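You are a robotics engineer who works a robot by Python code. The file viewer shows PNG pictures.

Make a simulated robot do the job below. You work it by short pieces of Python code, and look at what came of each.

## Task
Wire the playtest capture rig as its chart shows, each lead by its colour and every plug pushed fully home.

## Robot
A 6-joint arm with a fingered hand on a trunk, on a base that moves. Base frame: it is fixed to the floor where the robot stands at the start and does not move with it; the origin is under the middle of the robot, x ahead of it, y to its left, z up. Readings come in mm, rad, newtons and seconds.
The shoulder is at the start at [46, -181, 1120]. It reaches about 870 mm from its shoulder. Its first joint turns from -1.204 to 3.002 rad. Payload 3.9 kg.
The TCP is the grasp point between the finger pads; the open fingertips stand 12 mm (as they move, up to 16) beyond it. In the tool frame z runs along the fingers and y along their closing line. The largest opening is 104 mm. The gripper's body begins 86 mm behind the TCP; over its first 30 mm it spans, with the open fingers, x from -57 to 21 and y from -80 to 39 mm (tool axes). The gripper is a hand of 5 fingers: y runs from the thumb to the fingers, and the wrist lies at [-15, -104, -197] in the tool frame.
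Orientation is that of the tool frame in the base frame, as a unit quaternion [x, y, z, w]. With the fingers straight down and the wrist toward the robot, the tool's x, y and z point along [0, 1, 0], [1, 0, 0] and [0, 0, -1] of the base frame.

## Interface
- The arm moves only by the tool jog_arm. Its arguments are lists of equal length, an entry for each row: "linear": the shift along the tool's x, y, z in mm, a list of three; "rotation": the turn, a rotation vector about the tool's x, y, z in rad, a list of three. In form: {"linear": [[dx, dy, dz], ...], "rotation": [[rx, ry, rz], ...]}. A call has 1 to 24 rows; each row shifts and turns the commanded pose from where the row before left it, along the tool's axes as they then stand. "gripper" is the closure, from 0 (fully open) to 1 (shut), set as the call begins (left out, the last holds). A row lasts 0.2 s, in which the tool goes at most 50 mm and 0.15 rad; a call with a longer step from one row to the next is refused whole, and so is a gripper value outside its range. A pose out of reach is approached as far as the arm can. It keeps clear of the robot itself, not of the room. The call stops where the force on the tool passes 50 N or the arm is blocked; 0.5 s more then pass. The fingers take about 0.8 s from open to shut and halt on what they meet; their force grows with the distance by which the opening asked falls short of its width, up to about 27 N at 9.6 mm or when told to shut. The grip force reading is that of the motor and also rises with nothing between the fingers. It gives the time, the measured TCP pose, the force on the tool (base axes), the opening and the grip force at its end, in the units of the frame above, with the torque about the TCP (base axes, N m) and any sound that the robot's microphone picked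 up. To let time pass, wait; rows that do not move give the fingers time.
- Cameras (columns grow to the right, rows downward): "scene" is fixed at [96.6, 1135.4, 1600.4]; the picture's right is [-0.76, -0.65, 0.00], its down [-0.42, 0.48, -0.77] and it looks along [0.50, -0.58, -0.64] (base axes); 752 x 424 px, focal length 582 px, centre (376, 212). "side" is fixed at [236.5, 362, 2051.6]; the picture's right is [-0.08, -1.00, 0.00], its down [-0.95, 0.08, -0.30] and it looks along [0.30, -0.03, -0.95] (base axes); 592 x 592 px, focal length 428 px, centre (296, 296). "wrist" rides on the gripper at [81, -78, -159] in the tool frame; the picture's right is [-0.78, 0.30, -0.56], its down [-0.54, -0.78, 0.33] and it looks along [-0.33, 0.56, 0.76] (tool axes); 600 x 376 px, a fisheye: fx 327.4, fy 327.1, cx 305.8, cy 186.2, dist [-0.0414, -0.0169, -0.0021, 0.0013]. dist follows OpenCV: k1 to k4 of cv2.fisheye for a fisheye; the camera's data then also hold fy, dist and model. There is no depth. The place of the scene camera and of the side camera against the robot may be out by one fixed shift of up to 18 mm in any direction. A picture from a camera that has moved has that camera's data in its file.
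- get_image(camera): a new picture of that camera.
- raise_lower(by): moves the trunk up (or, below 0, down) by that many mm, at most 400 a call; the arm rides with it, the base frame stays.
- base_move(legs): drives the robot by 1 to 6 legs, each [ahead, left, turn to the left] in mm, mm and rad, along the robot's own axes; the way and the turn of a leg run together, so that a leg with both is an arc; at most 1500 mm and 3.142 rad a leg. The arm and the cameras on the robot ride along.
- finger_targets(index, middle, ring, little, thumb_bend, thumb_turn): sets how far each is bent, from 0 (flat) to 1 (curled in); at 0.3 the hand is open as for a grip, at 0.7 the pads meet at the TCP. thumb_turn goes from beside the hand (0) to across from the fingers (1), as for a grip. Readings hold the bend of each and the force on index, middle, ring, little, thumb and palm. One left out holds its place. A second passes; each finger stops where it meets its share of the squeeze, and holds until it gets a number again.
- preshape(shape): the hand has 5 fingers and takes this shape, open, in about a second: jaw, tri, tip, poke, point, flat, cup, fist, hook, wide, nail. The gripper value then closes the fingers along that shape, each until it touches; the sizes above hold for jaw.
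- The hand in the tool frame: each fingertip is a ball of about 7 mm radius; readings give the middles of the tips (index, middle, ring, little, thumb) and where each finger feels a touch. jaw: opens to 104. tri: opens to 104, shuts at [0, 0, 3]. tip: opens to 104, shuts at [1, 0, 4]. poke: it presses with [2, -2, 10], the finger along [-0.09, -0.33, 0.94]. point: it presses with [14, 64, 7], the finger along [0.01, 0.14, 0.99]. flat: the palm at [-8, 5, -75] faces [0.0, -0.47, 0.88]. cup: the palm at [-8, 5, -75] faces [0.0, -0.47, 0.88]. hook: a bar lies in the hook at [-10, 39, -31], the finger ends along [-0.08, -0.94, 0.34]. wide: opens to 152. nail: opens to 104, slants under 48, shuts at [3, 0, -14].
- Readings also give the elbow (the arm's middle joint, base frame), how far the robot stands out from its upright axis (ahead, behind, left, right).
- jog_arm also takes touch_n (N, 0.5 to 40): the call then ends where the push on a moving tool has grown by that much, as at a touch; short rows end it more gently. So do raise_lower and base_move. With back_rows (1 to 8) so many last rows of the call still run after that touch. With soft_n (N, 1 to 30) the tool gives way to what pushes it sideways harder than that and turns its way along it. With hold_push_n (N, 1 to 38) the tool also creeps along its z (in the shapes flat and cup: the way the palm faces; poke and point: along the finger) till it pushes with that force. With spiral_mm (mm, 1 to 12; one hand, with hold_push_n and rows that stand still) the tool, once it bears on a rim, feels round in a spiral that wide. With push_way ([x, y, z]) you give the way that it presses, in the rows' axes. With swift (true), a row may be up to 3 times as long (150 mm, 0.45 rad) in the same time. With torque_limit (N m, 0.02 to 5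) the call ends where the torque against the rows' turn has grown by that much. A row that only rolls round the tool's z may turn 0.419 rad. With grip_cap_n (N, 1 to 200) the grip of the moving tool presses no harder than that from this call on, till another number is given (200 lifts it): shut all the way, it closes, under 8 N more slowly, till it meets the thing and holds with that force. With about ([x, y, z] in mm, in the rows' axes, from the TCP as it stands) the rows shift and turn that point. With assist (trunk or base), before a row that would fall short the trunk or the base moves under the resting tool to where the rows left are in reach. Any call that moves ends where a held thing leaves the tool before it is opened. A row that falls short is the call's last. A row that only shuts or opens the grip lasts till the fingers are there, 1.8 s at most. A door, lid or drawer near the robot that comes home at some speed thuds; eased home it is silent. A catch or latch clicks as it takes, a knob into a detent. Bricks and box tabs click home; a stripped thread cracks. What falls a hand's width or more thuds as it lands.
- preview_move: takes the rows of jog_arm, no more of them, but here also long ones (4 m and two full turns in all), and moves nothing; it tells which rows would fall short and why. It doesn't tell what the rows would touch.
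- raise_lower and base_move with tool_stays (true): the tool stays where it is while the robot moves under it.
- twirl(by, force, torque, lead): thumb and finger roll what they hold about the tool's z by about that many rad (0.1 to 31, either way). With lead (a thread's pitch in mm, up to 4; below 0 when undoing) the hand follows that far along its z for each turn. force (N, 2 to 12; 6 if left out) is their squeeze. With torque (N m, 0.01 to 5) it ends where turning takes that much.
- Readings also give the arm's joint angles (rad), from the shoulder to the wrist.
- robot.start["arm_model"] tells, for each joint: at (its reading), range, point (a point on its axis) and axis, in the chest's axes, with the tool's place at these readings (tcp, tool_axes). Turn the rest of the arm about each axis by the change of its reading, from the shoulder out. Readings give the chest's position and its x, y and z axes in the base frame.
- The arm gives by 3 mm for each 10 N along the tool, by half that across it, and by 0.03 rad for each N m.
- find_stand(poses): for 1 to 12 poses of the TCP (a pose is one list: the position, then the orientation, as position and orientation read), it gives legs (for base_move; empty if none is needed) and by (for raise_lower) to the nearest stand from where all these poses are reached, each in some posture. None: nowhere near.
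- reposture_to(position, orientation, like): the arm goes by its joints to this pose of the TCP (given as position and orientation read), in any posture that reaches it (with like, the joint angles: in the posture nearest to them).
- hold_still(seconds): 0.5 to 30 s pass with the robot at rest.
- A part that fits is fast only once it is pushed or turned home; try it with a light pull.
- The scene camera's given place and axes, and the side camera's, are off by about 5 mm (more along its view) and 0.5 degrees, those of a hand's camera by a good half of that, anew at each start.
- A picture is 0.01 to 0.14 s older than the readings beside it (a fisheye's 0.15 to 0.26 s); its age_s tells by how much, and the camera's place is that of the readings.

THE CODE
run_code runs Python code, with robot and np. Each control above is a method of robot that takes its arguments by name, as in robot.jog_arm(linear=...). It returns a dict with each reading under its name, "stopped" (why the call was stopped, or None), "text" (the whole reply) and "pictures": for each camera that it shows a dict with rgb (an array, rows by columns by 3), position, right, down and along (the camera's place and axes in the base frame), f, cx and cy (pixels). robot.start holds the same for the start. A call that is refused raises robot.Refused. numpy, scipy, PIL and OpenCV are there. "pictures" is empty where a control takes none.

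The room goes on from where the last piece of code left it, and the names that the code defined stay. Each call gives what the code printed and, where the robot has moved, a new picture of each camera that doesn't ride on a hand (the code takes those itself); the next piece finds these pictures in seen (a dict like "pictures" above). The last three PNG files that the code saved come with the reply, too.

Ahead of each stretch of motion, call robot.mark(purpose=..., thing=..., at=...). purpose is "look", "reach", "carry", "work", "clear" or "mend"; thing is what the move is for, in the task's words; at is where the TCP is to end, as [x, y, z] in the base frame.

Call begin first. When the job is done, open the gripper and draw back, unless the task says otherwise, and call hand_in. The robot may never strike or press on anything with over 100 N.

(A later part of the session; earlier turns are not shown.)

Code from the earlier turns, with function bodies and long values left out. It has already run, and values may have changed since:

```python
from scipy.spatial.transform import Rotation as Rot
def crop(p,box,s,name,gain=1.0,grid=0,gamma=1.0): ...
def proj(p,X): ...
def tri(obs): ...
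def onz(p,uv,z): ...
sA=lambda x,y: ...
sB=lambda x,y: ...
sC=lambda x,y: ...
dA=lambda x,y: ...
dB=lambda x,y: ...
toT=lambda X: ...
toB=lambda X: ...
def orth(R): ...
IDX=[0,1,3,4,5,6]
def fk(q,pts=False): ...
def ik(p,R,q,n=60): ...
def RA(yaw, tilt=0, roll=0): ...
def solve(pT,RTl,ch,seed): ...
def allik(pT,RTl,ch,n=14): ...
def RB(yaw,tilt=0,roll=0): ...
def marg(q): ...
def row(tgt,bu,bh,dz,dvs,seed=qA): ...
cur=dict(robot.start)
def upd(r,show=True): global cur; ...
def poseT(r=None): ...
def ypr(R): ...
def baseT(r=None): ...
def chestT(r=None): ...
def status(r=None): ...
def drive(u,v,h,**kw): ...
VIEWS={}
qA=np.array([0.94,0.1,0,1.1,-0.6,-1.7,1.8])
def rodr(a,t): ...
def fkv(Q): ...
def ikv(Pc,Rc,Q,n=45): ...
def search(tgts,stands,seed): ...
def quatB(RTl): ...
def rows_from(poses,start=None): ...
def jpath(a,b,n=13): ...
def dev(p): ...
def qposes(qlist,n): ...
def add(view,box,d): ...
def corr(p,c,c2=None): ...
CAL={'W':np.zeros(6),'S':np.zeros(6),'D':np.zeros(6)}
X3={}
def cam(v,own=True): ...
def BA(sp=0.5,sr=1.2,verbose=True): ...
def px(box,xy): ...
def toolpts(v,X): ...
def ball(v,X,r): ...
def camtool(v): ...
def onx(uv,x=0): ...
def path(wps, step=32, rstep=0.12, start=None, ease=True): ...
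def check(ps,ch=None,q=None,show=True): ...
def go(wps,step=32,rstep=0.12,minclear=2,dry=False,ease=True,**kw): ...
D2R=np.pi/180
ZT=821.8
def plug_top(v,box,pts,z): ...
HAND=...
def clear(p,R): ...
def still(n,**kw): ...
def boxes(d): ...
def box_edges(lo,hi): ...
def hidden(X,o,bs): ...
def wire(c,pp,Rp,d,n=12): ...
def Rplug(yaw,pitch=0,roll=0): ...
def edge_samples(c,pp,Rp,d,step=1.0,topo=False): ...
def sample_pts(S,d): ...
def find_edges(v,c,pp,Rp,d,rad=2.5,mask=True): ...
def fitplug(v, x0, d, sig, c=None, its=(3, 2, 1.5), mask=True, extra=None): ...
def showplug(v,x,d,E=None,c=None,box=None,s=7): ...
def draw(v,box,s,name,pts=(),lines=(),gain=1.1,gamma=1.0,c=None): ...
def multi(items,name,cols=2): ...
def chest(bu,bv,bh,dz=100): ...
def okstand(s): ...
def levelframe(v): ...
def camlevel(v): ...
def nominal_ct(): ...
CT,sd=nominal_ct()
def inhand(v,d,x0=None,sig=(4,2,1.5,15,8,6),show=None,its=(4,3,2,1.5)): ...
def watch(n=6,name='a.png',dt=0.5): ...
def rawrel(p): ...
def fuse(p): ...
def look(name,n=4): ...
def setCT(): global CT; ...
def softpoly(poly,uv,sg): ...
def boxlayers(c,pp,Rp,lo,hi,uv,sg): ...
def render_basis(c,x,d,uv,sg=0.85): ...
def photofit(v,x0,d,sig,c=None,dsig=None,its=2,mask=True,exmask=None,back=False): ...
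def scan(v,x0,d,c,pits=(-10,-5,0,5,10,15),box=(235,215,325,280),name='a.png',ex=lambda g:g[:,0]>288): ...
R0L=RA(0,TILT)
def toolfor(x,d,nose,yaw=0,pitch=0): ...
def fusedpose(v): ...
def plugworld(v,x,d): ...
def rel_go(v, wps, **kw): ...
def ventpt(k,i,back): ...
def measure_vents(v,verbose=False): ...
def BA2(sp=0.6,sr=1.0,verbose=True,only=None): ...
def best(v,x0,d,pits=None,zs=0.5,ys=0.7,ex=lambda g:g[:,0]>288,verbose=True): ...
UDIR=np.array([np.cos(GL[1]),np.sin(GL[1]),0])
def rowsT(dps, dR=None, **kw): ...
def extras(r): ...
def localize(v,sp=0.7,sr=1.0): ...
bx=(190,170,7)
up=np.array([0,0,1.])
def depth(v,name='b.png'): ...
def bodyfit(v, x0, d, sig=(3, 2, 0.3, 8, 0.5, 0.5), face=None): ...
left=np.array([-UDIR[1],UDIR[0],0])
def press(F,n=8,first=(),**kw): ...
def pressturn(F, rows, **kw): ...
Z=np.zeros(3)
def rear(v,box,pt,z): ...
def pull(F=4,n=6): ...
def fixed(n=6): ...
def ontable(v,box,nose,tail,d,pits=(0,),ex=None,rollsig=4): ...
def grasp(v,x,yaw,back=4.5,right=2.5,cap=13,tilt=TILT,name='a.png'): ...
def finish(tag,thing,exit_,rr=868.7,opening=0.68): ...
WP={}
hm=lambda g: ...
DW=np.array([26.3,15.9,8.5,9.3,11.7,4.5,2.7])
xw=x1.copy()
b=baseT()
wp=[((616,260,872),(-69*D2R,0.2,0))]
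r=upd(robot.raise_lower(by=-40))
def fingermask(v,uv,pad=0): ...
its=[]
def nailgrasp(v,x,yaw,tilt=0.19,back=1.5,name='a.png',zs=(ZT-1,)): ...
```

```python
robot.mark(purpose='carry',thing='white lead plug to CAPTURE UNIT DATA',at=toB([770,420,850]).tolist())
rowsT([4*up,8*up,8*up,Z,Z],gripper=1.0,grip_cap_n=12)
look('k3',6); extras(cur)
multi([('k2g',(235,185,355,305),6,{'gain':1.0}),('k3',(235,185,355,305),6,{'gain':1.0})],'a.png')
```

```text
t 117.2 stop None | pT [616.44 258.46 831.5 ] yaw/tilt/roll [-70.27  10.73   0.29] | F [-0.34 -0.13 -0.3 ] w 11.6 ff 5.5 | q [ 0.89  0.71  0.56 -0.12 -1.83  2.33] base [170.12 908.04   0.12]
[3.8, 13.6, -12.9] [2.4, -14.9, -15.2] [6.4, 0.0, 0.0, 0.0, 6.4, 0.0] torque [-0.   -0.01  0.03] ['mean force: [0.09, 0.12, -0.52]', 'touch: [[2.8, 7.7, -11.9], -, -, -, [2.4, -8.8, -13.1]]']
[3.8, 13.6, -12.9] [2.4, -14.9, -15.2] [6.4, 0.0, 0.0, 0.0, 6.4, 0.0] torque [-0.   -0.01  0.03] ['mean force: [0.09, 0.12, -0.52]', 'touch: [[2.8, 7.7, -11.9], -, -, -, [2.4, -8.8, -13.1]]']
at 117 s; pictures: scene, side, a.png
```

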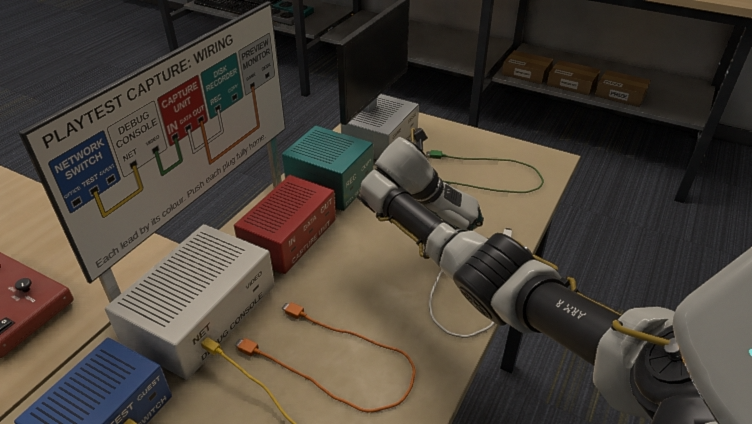

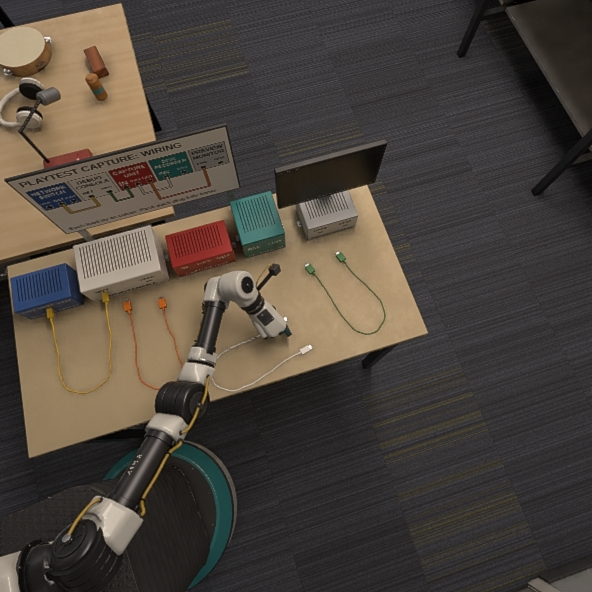

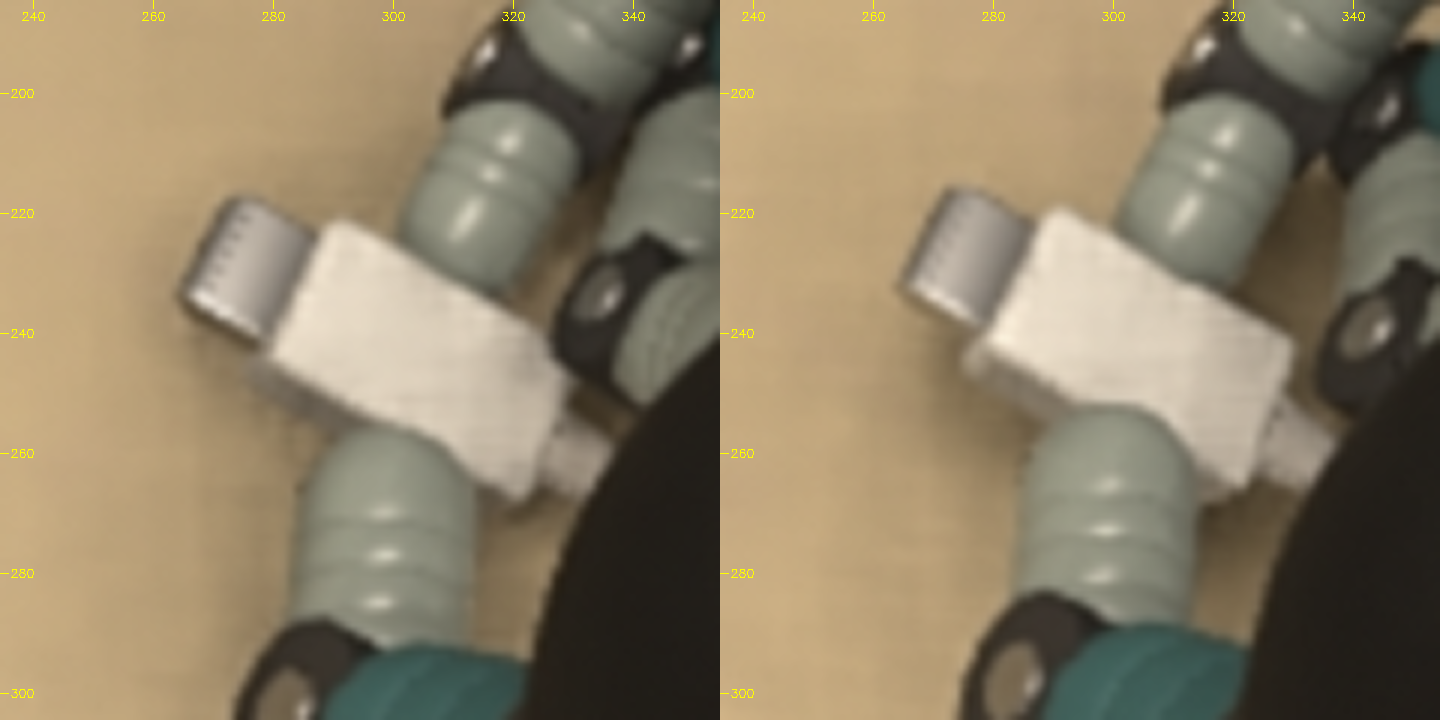

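```python
wp=[((640,285,852),(-52*D2R,0.19,0)),((700,380,868),(-15*D2R,0.19,0)),((728,420,850),(2*D2R,0.17,0))]
ps=go(wp,step=30,rstep=0.1,dry=True); em,mm,cl,q=check(ps,show=False)
if mm>0.03:
    go(wp,step=30,rstep=0.1); look('k4',8); localize('k4'); extras(cur)
    draw('k4',(60,60,350,320),4.5,'b.png',[X3[k] for k in('IN','DATA','OUT','REC')],gain=1.2); crop(VIEWS['k4'],(250,200,340,275),12,'a.png',1.0,10)
```

```text
check n 14 err 0.0 margin 0.10 (j6) q4 0.61 elbow z 940 r 396 clear (106.6, (81, -78, -159), 1)
check n 14 err 0.0 margin 0.10 (j6) q4 0.61 elbow z 940 r 396 clear (106.6, (81, -78, -159), 1)
t 121.2 stop None | pT [728.92 419.69 849.6 ] yaw/tilt/roll [ 2.04  9.82 -0.09] | F [-0.86  0.29  0.2 ] w 11.6 ff 5.1 | q [ 0.49  0.56  1.45 -0.13 -1.69  1.51] base [170.12 908.04   0.12]
['touch: [[3.5, 8.3, -12.5], -, -, -, [2.3, -9.8, -12.9]]']
k4 12 vents rms 0.11 [ 0.9  -0.55 -0.83  0.35  0.16  0.33] tcp [729.16 420.54 850.51] cam [ 778.17  499.74 1021.97]
[3.8, 13.6, -12.9] [2.4, -14.9, -15.2] [6.5, 0.0, 0.1, 0.0, 6.6, 0.0] torque [ 0.    0.   -0.06] ['touch: [[3.5, 8.3, -12.5], -, -, -, [2.3, -9.8, -12.9]]']
at 121 s; pictures: scene, side, b.png, a.png
```

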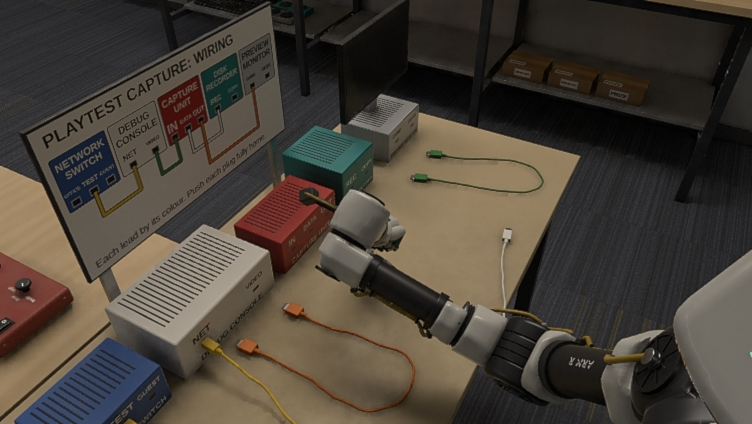

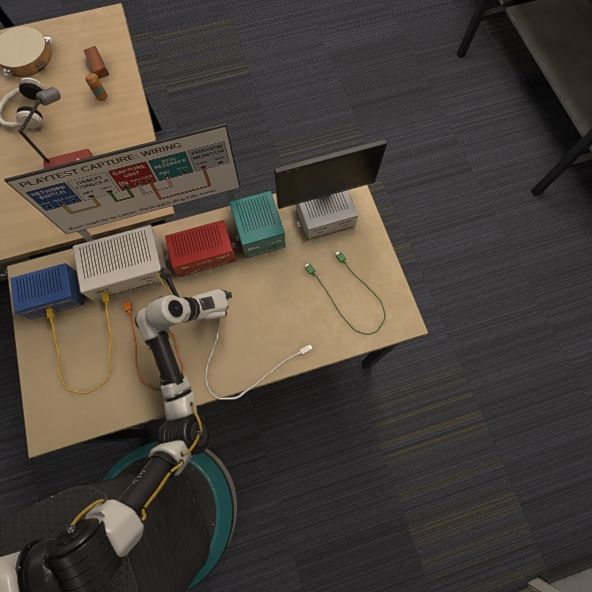

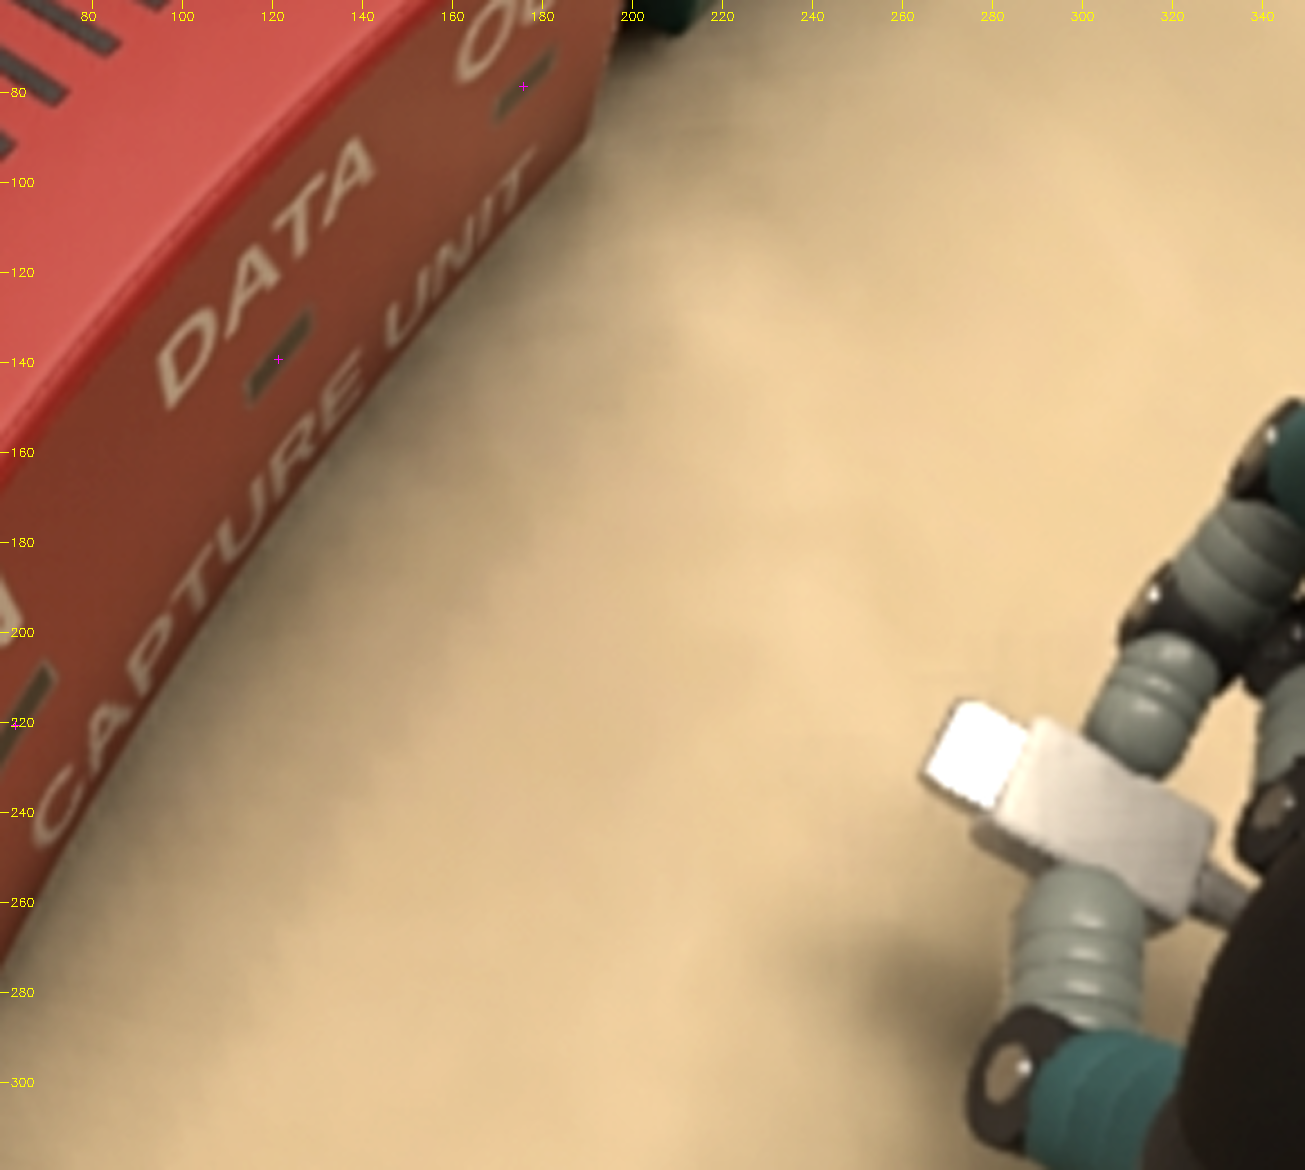

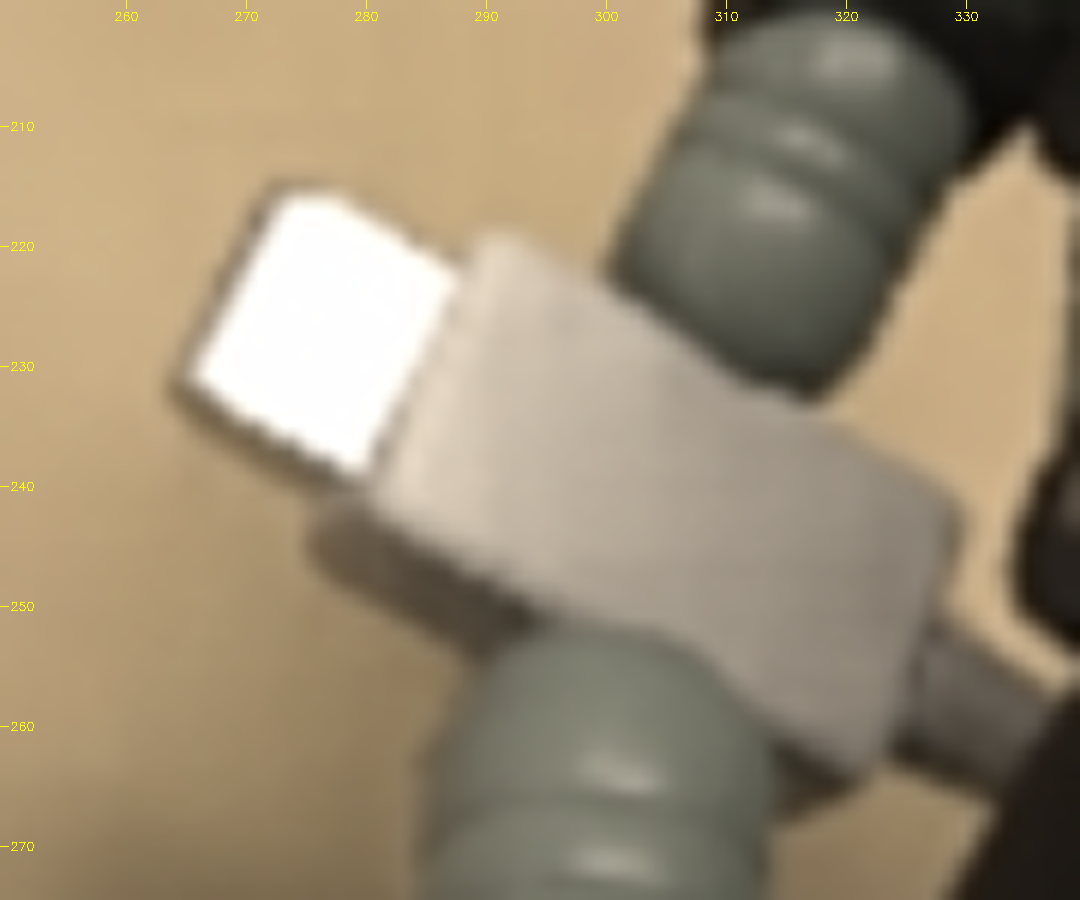

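```python
add('k4',(60,60,4.5),dict(DATA=(278,358),OUT=(524,84))); BA2(verbose=False); print({k:X3[k] for k in('DATA','OUT','REC','IN')},CAL['W'])
def flatpose(v,x0,d,dsig=None,zsig=0.3):
    c=cam(v); x0=fitplug(v,x0,d,np.array([5,5,.2,10,.1,.1]),c=c,its=(4,3,2,1.5))[0]
    x,sd,dd,cst=photofit(v,x0,d,np.array([5,5,zsig,10,.1,.1 if dsig is not None else 3]),c=c,dsig=dsig); 
    p,R=fusedpose(v); Rl=R@R0L.T; a=Rot.from_matrix(Rl.T@Rplug(*x[3:]*D2R)).as_euler('ZYX',degrees=True); xl=np.r_[Rl.T@(x[:3]-p),a[0],-a[1],a[2]]
    print(v,x,dd,round(cst,3),'in hand',xl); return x,xl,dd
x,xl,d_=flatpose('k2d',(618.1,256,ZT+4.3,-78,0,0),DW,dsig=np.array([1,1,.5,1,1,.5,.5]))
x,xl,d_=flatpose('k2g',(620,256,ZT+4.3,-73,0,0),DW,dsig=np.array([1,1,.5,1,1,.5,.5]))
DW2=d_.copy(); exn=lambda g:g[:,0]>1e9
for v in('k2g','k3','k4'):
    print(v); xb=best(v,xl,DW2,zs=0.4,ys=1.0,ex=exn,pits=xl[4]+np.array([-4,0,4,8]))
multi([showplug('k4',xb,DW2,c=camlevel('k4'))],'a.png',1)
```

```text
{'DATA': array([850.34, 421.75, 862.  ]), 'OUT': array([850.21, 363.43, 862.02]), 'REC': array([849.75, 268.56, 862.13]), 'IN': array([850.79, 479.46, 862.06])} [ 1.88 -0.87 -0.21  2.46  5.22  9.28]
k2d [619.06 255.27 826.17 -78.36  -0.02  -0.03] [26.79 15.72  8.64  8.87 11.43  3.52  1.43] 0.171 in hand [-2.12  0.35 13.22 -8.41 14.88  1.84]
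k2g [622.03 256.46 826.1  -75.13   0.01  -0.  ] [26.63 15.39  9.01  8.78 11.18  3.55  1.28] 0.189 in hand [-1.82  3.59 13.13 -5.09 15.01  1.05]
k2g
11.011426080441467 [-2.02  3.6  13.24 -6.54 11.03  1.26] 0.2049 world [627.08 235.18 824.73] [-76.64  -3.94  -0.17]
15.011426080441467 [-1.82  3.63 13.15 -5.1  15.02  1.34] 0.1805 world [627.74 235.11 826.13] [-75.14   0.02   0.28]
19.011426080441467 [-1.46  3.56 12.93 -3.79 19.01  0.86] 0.1742 world [628.24 235.01 827.34] [-73.83   3.99   0.14]
23.011426080441467 [-1.    3.44 12.84 -2.17 23.   -0.29] 0.1827 world [628.8  234.9  828.66] [-72.28   7.97  -0.59]
k3
11.011426080441467 [-1.62  2.62 13.44 -6.28 11.02  0.58] 0.2008 world [626.13 236.13 843.63] [-76.44  -3.97  -0.72]
15.011426080441467 [-1.41  2.49 13.33 -4.76 15.01 -0.35] 0.1881 world [626.67 236.01 844.99] [-74.89  -0.01  -1.25]
19.011426080441467 [-1.06  2.3  13.15 -3.17 19.   -1.65] 0.1959 world [627.15 235.89 846.25] [-73.32   3.96  -2.14]
23.011426080441467 [-0.61  2.16 13.14 -1.33 23.   -3.  ] 0.2159 world [627.76 235.8  847.66] [-71.57   7.95  -3.01]
k4
11.011426080441467 [-1.65  2.45 13.61 -7.65 11.01  3.36] 0.0988 world [753.37 420.99 861.8 ] [-5.56 -4.8   1.1 ]
15.011426080441467 [-1.36  2.54 13.61 -6.13 15.01  4.24] 0.0976 world [753.77 421.71 863.24] [-3.94 -0.85  2.4 ]
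19.011426080441467 [-1.06  2.6  13.6  -4.59 19.    4.21] 0.1047 world [754.06 422.38 864.67] [-2.36  3.1   2.79]
23.011426080441467 [-2.17  1.86 12.68 -1.27 23.   -0.47] 0.2728 world [752.64 422.83 865.61] [ 0.83  7.04 -0.97]
at 121 s; pictures: a.png
```

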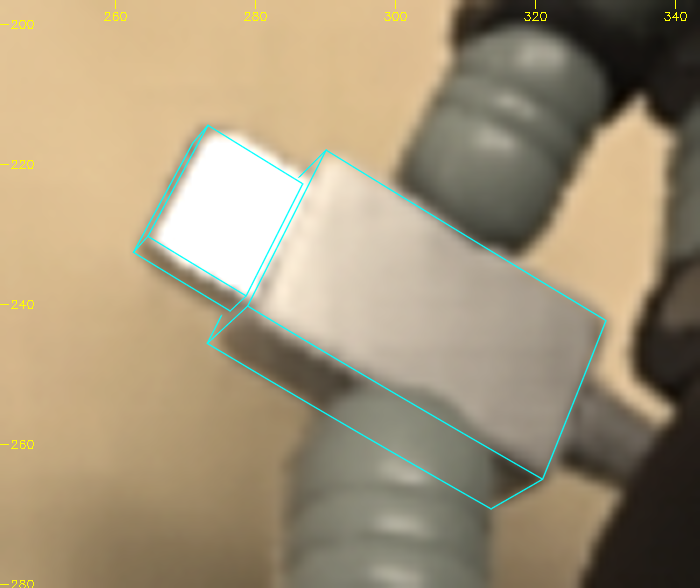

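```python
HAND_TIP=list(HAND)
HAND_NAIL=[((2,-15,-15),8),((2,-28,-19),8),((2,-42,-26),10),((0,-42,-42),11),((-3,-42,-58),13),((-5,-35,-72),20),((0,-55,-100),22),((-35,-55,-100),22),((4,14,-13),8),((6,30,-18),8),((8,48,-32),9),((10,35,-65),14),((-10,30,-25),10),((-28,30,-30),10),((-45,25,-40),10),((81,-78,-159),28),((-15,-104,-197),55)]
HAND=HAND_NAIL
BOX=[((852.6,957),(803,960),900),((851.5,998),(543,772),910),((850.3,955),(333,511),900.5),((849.7,996),(172,301),920),((848.8,953),(-57,100),900.5)]
xh=np.array([-1.4,2.45,13.35,-5.6,15,2.5]); T=X3['DATA'].copy(); T[2]=862.1
w=toolfor(xh,DW2,T-9*UDIR,yaw=-1); print(w[0],np.degrees(w[1]))
rel_go('k4',[w],step=16,rstep=0.05)
look('k5',8); localize('k5'); extras(cur); draw('k5',(190,170,345,310),7,'b.png',gain=1.1)
xb=best('k5',xh,DW2,zs=0.4,ys=1.0,ex=lambda g:(g[:,0]-275)+(g[:,1]-232)*0.45<0,pits=(11,15,19)); print(plugworld('k5',xh,DW2),T)
```

```text
[817.32 419.33 848.9 ] [ 4.41 10.62 -1.04]
check n 7 err 0.0 margin 0.34 (j6) q4 0.92 elbow z 942 r 396 clear (18.8, (8, 48, -32), 2)
t 123.0 stop None | pT [815.21 417.75 847.  ] yaw/tilt/roll [ 4.26 10.38 -1.17] | F [0.06 0.29 0.1 ] w 11.6 ff 5.3 | q [ 0.81  0.43  0.95 -0.31 -1.43  1.43] base [170.12 908.04   0.12]
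['touch: [[3.1, 8.3, -12.2], -, -, -, [1.9, -9.2, -12.7]]']
k5 31 vents rms 0.24 [-0.28  0.21 -0.95 -0.4  -0.9  -0.37] tcp [816.24 419.02 847.87] cam [ 859.97  502.87 1018.45]
[3.8, 13.6, -12.9] [2.4, -14.9, -15.2] [6.4, 0.0, 0.0, 0.1, 6.4, 0.0] torque [-0.02 -0.03  0.02] ['touch: [[3.1, 8.3, -12.2], -, -, -, [1.9, -9.2, -12.7]]']
11 [-2.05  2.04 13.34 -6.82 11.01  1.62] 0.0654 world [839.64 420.46 859.65] [-2.52 -4.13 -1.3 ]
15 [-1.85  2.08 13.34 -5.39 15.    1.34] 0.0566 world [839.9  421.13 861.1 ] [-0.93 -0.21 -1.19]
19 [-1.51  2.16 13.39 -4.01 19.    1.11] 0.059 world [840.19 421.8  862.58] [ 0.55  3.73 -1.06]
(array([840.31, 421.45, 860.99]), array([-1.13, -0.2 , -0.09])) [850.34 421.75 862.1 ]
at 123 s; pictures: scene, side, b.png
```

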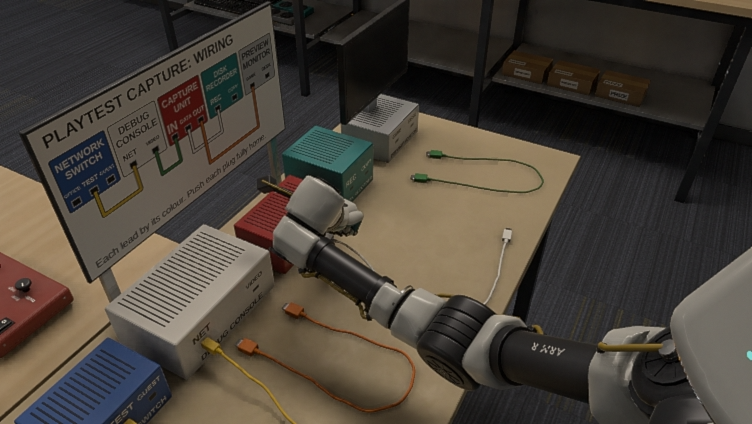

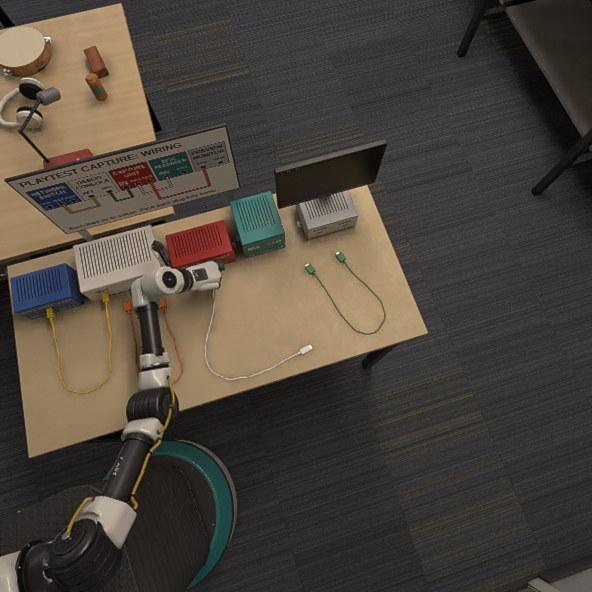

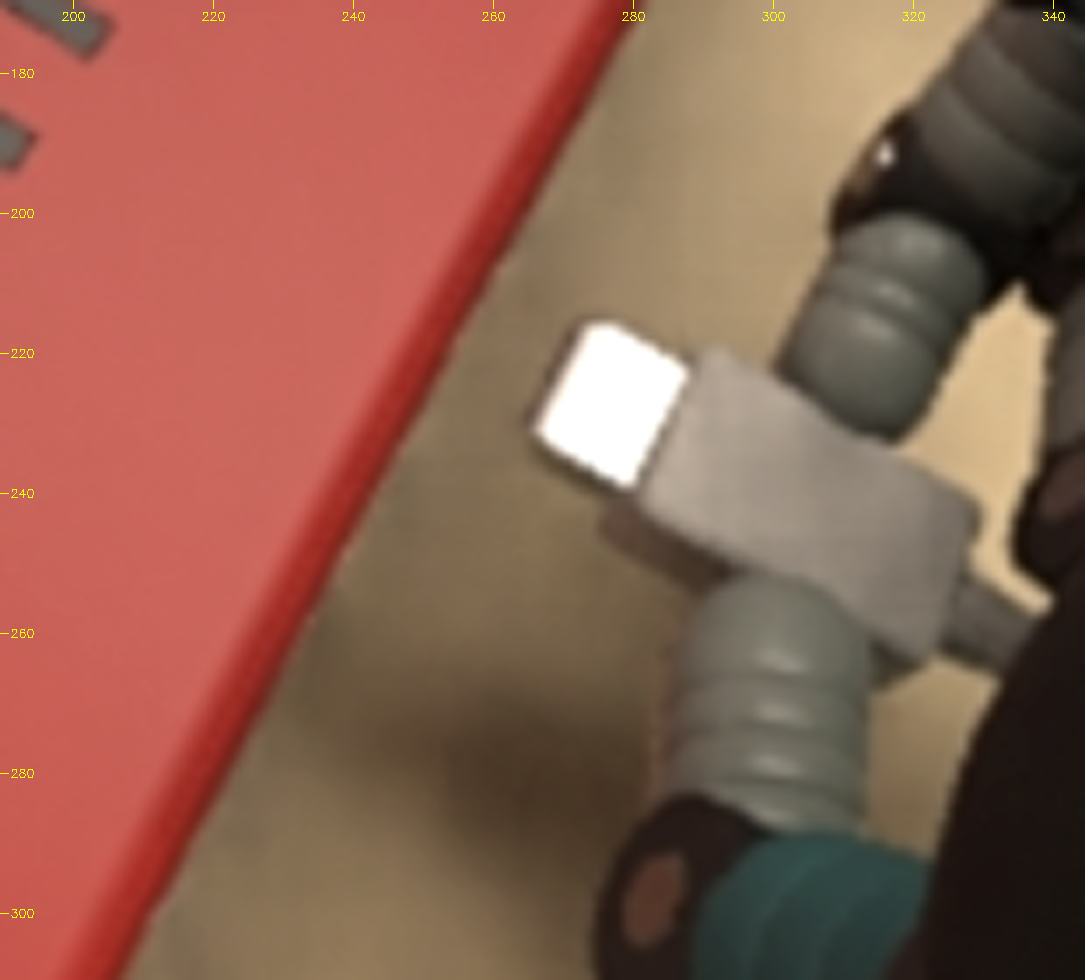

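```python
xh=np.array([-1.7,2.2,13.35,-5.4,15.5,1.8])
def enter(v,xh,d,T,thing,n=10):
    robot.mark(purpose='work',thing=thing,at=toB(toolfor(xh,d,T+d[3]*UDIR)[0]).tolist())
    rel_go(v,[toolfor(xh,d,T-3*UDIR,yaw=-1)],step=3.5)
    rowsT([1.5*UDIR]*n,touch_n=3.5)
    w=v+'e'; look(w); localize(w); draw(w,(190,170,345,310),7,'b.png',gain=1.1); nose,ang=plugworld(w,xh,d); print('nose if unmoved',nose-T,ang)
enter('k5',xh,DW2,T,'white plug into CAPTURE UNIT DATA')
```

```text
check n 4 err 0.0 margin 0.60 (j6) q4 0.86 elbow z 988 r 413 clear (13.2, (8, 48, -32), 2)
t 124.1 stop None | pT [824.42 418.19 849.4 ] yaw/tilt/roll [ 4.77 10.12 -0.6 ] | F [0.09 0.39 0.5 ] w 11.6 ff 5.2 | q [ 0.85  0.42  0.9  -0.31 -1.41  1.42] base [170.12 908.04   0.12]
['touch: [[2.4, 7.2, -11.9], -, -, -, [2.1, -9.1, -12.7]]']
t 125.8 stop stopped in row 6: the force on the tool changed by as much as was asked; the commanded pose now lies on the row's line, as far along as the tool got | pT [828.68 418.48 849.2 ] yaw/tilt/roll [ 4.77 10.12 -0.6 ] | F [-1.39 -0.72 -0.2 ] w 11.5 ff 8.1 | q [ 0.88  0.42  0.84 -0.33 -1.39  1.42] base [170.21 908.02   0.12]
[2.8, 12.8, -13.5] [2.3, -15.2, -14.5] [9.4, 0.1, 0.1, 0.1, 9.2, 0.0] torque [-0.   -0.02  0.04] ['touch: [[1.1, 7.1, -11.0], -, -, -, [0.6, -9.1, -12.2]]', "stopped in row 6: the force on the tool changed by as much as was asked; the commanded pose now lies on the row's line, as far along as the tool got"]
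k5e 32 vents rms 0.21 [-0.18  0.15 -0.18  0.27  0.36  0.12] tcp [829.48 419.41 848.97] cam [ 873.48  502.   1020.08]
nose if unmoved [ 2.99 -0.06  0.16] [-0.52  0.   -0.22]
at 126 s; pictures: scene, side, b.png
```

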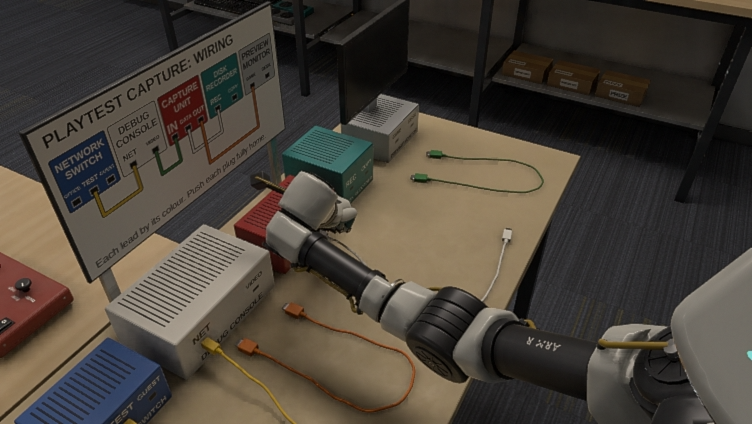

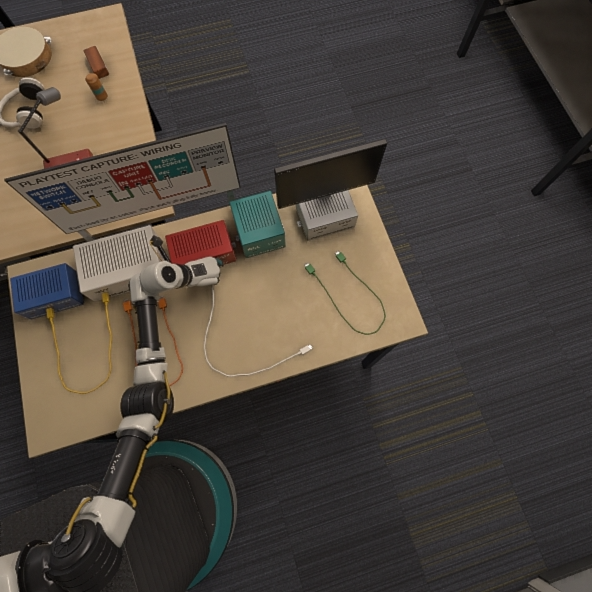

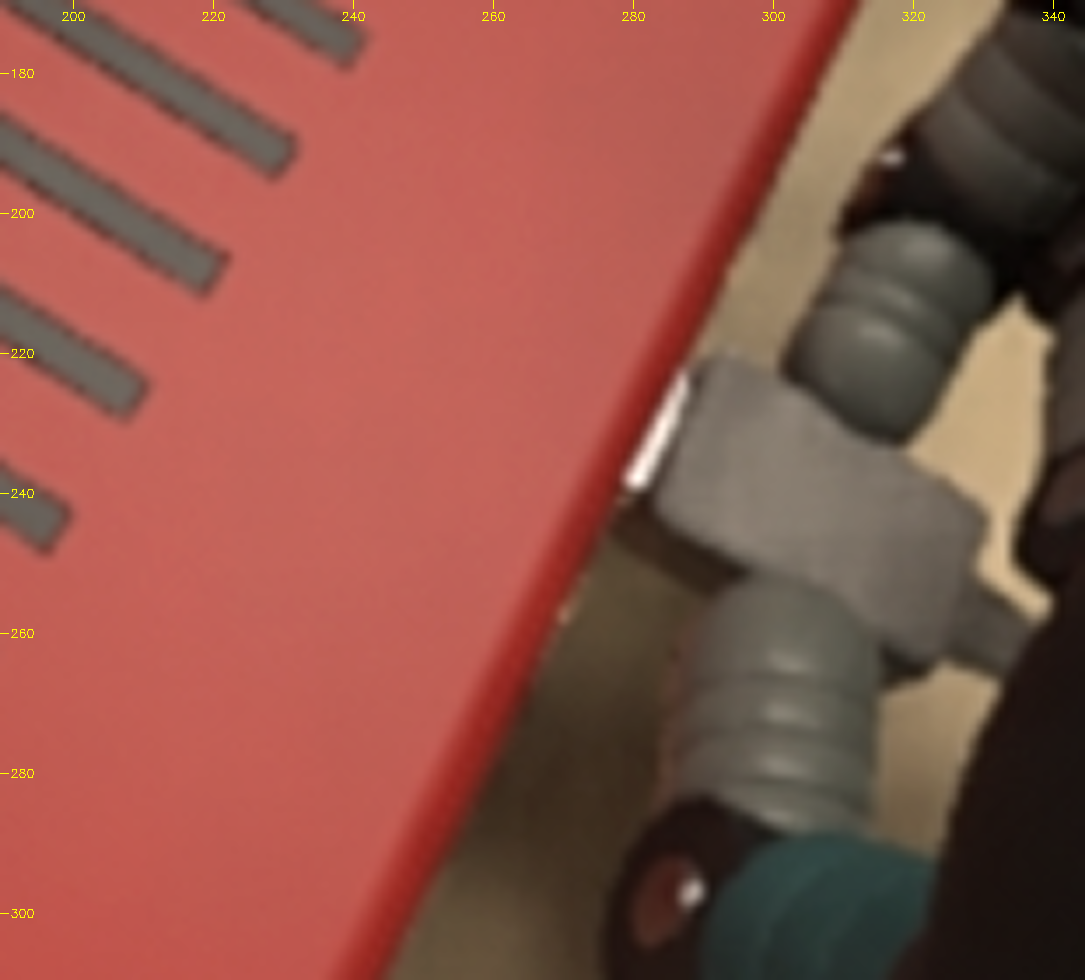

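```python
pressturn(14,[(Z,Z)]*2+[(Z,-0.6*D2R*up)]*5+[(Z,Z)]*6,gripper=1.0,grip_cap_n=20)
depth('k6'); nose,ang=plugworld('k6',xh,DW2); print('nose if unmoved',nose-T,ang)
```

```text
t 128.8 stop None | pT [835.2  417.87 849.  ] yaw/tilt/roll [ 1.2  10.25 -0.3 ] | F [-14.22   1.89   0.  ] w 10.4 ff 20.1 | q [ 0.96  0.4   0.71 -0.37 -1.36  1.48] base [170.12 908.04   0.12]
[2.8, 12.8, -13.5] [-0.1, -13.8, -15.1] [18.6, 0.0, 0.1, 0.0, 21.8, 0.0] torque [-0.07 -0.17  0.05] ['mean force: [-12.9, -1.85, 0.65]', 'touch: [[-0.4, 7.7, -8.9], -, -, -, [-1.1, -9.0, -12.1]]']
k6 29 vents rms 0.24 [-0.08 -0.03  0.39  0.45  0.74  0.07] tcp [835.16 417.66 849.11] cam [ 884.02  496.89 1020.5 ]
nose if unmoved [ 8.76 -3.3   0.32] [-4.    0.02 -0.04]
at 129 s; pictures: scene, side, b.png
```

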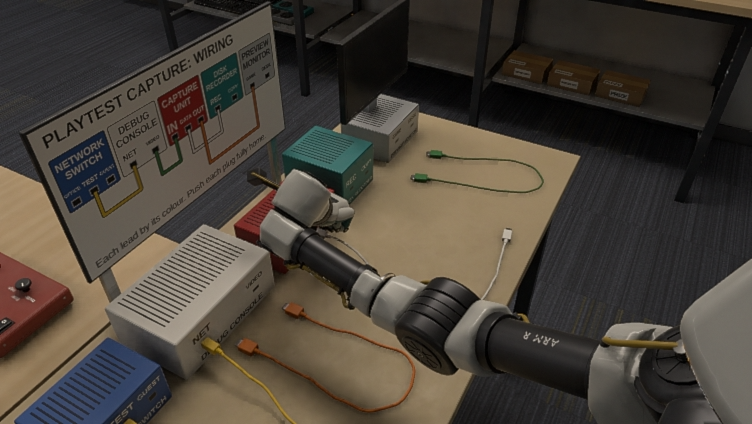

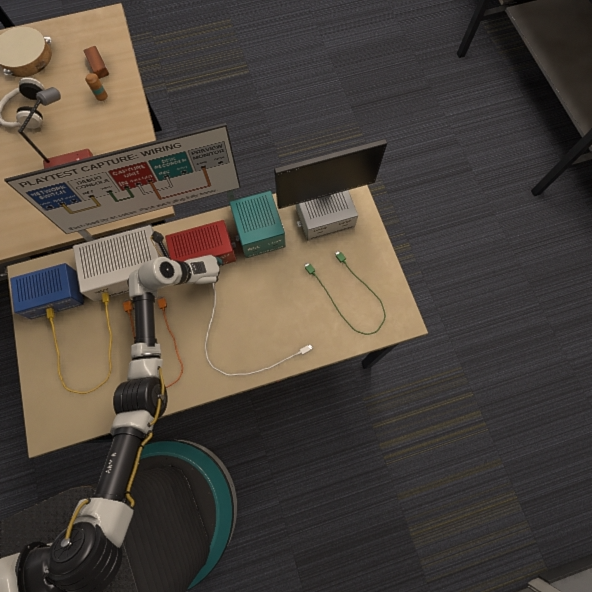

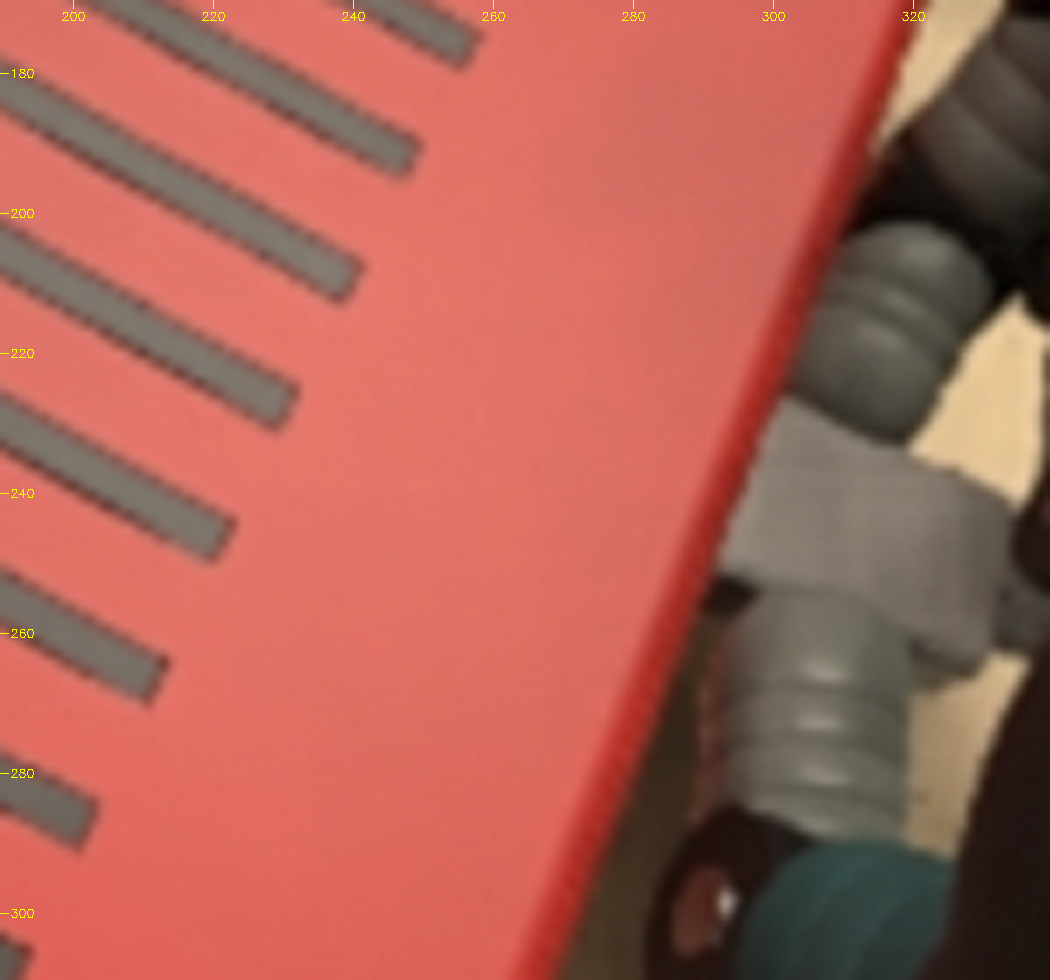

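```python
print('k6',rear('k6',bx,(1017,505),866.4),rear('k6',bx,(985,660),866.4))
print('k5e',rear('k5e',bx,(991,518),866.4),rear('k5e',bx,(937,660),866.4))
x=bodyfit('k6',(834.5,421,862.1,0,0,0),DW2,face=(850.3,900.5)); x2=bodyfit('k5e',(830.2,421.7,862.1,0,0,0),DW2,face=(850.3,900.5))
multi([showplug('k6',x,DW2,c=cam('k6'),box=(260,205,350,285)),showplug('k5e',x2,DW2,c=cam('k5e'),box=(260,205,350,285))],'a.png')
```

```text
k6 [820.68 411.59 866.4 ] [819.39 425.42 866.4 ]
k5e [817.15 414.88 866.4 ] [817.1  428.37 866.4 ]
k6 body [833.31 419.6  862.12   3.34  -0.01   0.  ] front [846.6  420.37 862.12]
k5e body [830.58 421.79 862.1    0.19   0.01  -0.11] front [843.89 421.84 862.1 ]
at 129 s; pictures: a.png
```

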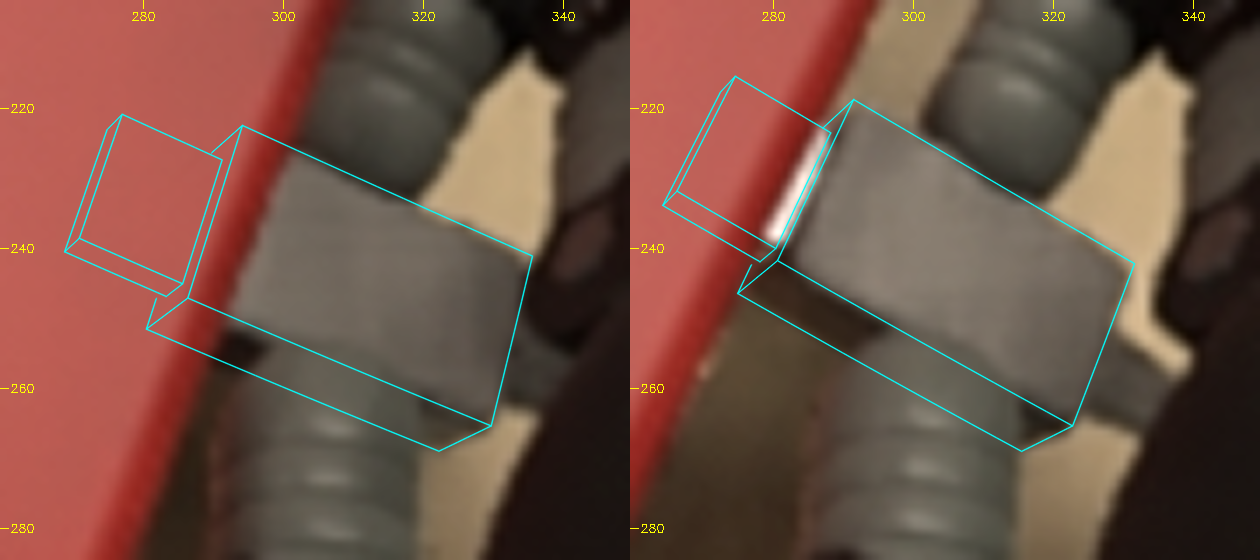

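```python
pressturn(17,[(0.5*left,-1.0*D2R*up)]*4+[(Z,Z)]*7)
depth('k7'); x=bodyfit('k7',(835.5,421.5,862.1,0,0,0),DW2,face=(850.3,900.5))
```

```text
t 131.2 stop None | pT [838.65 419.16 850.1 ] yaw/tilt/roll [-2.53  9.85 -0.62] | F [-15.78   1.82   1.5 ] w 10.5 ff 19.9 | q [ 1.04  0.38  0.56 -0.43 -1.34  1.56] base [170.12 908.04   0.12]
[2.8, 12.8, -13.5] [2.3, -14.5, -15.1] [18.3, 0.0, 0.0, 0.1, 20.1, 0.0] torque [-0.03 -0.19  0.05] ['mean force: [-14.87, -1.66, 1.22]', 'touch: [[-0.5, 7.0, -8.7], -, -, -, [-0.1, -9.3, -11.9]]', 'heard: snap']
k7 27 vents rms 0.25 [-0.46 -0.3   0.46  0.41  0.48  0.5 ] tcp [839.4  419.42 849.19] cam [ 894.45  495.77 1020.01]
k7 body [835.51 421.75 862.1   -0.58   0.     0.02] front [848.82 421.62 862.1 ]
at 131 s; pictures: scene, side, b.png
```

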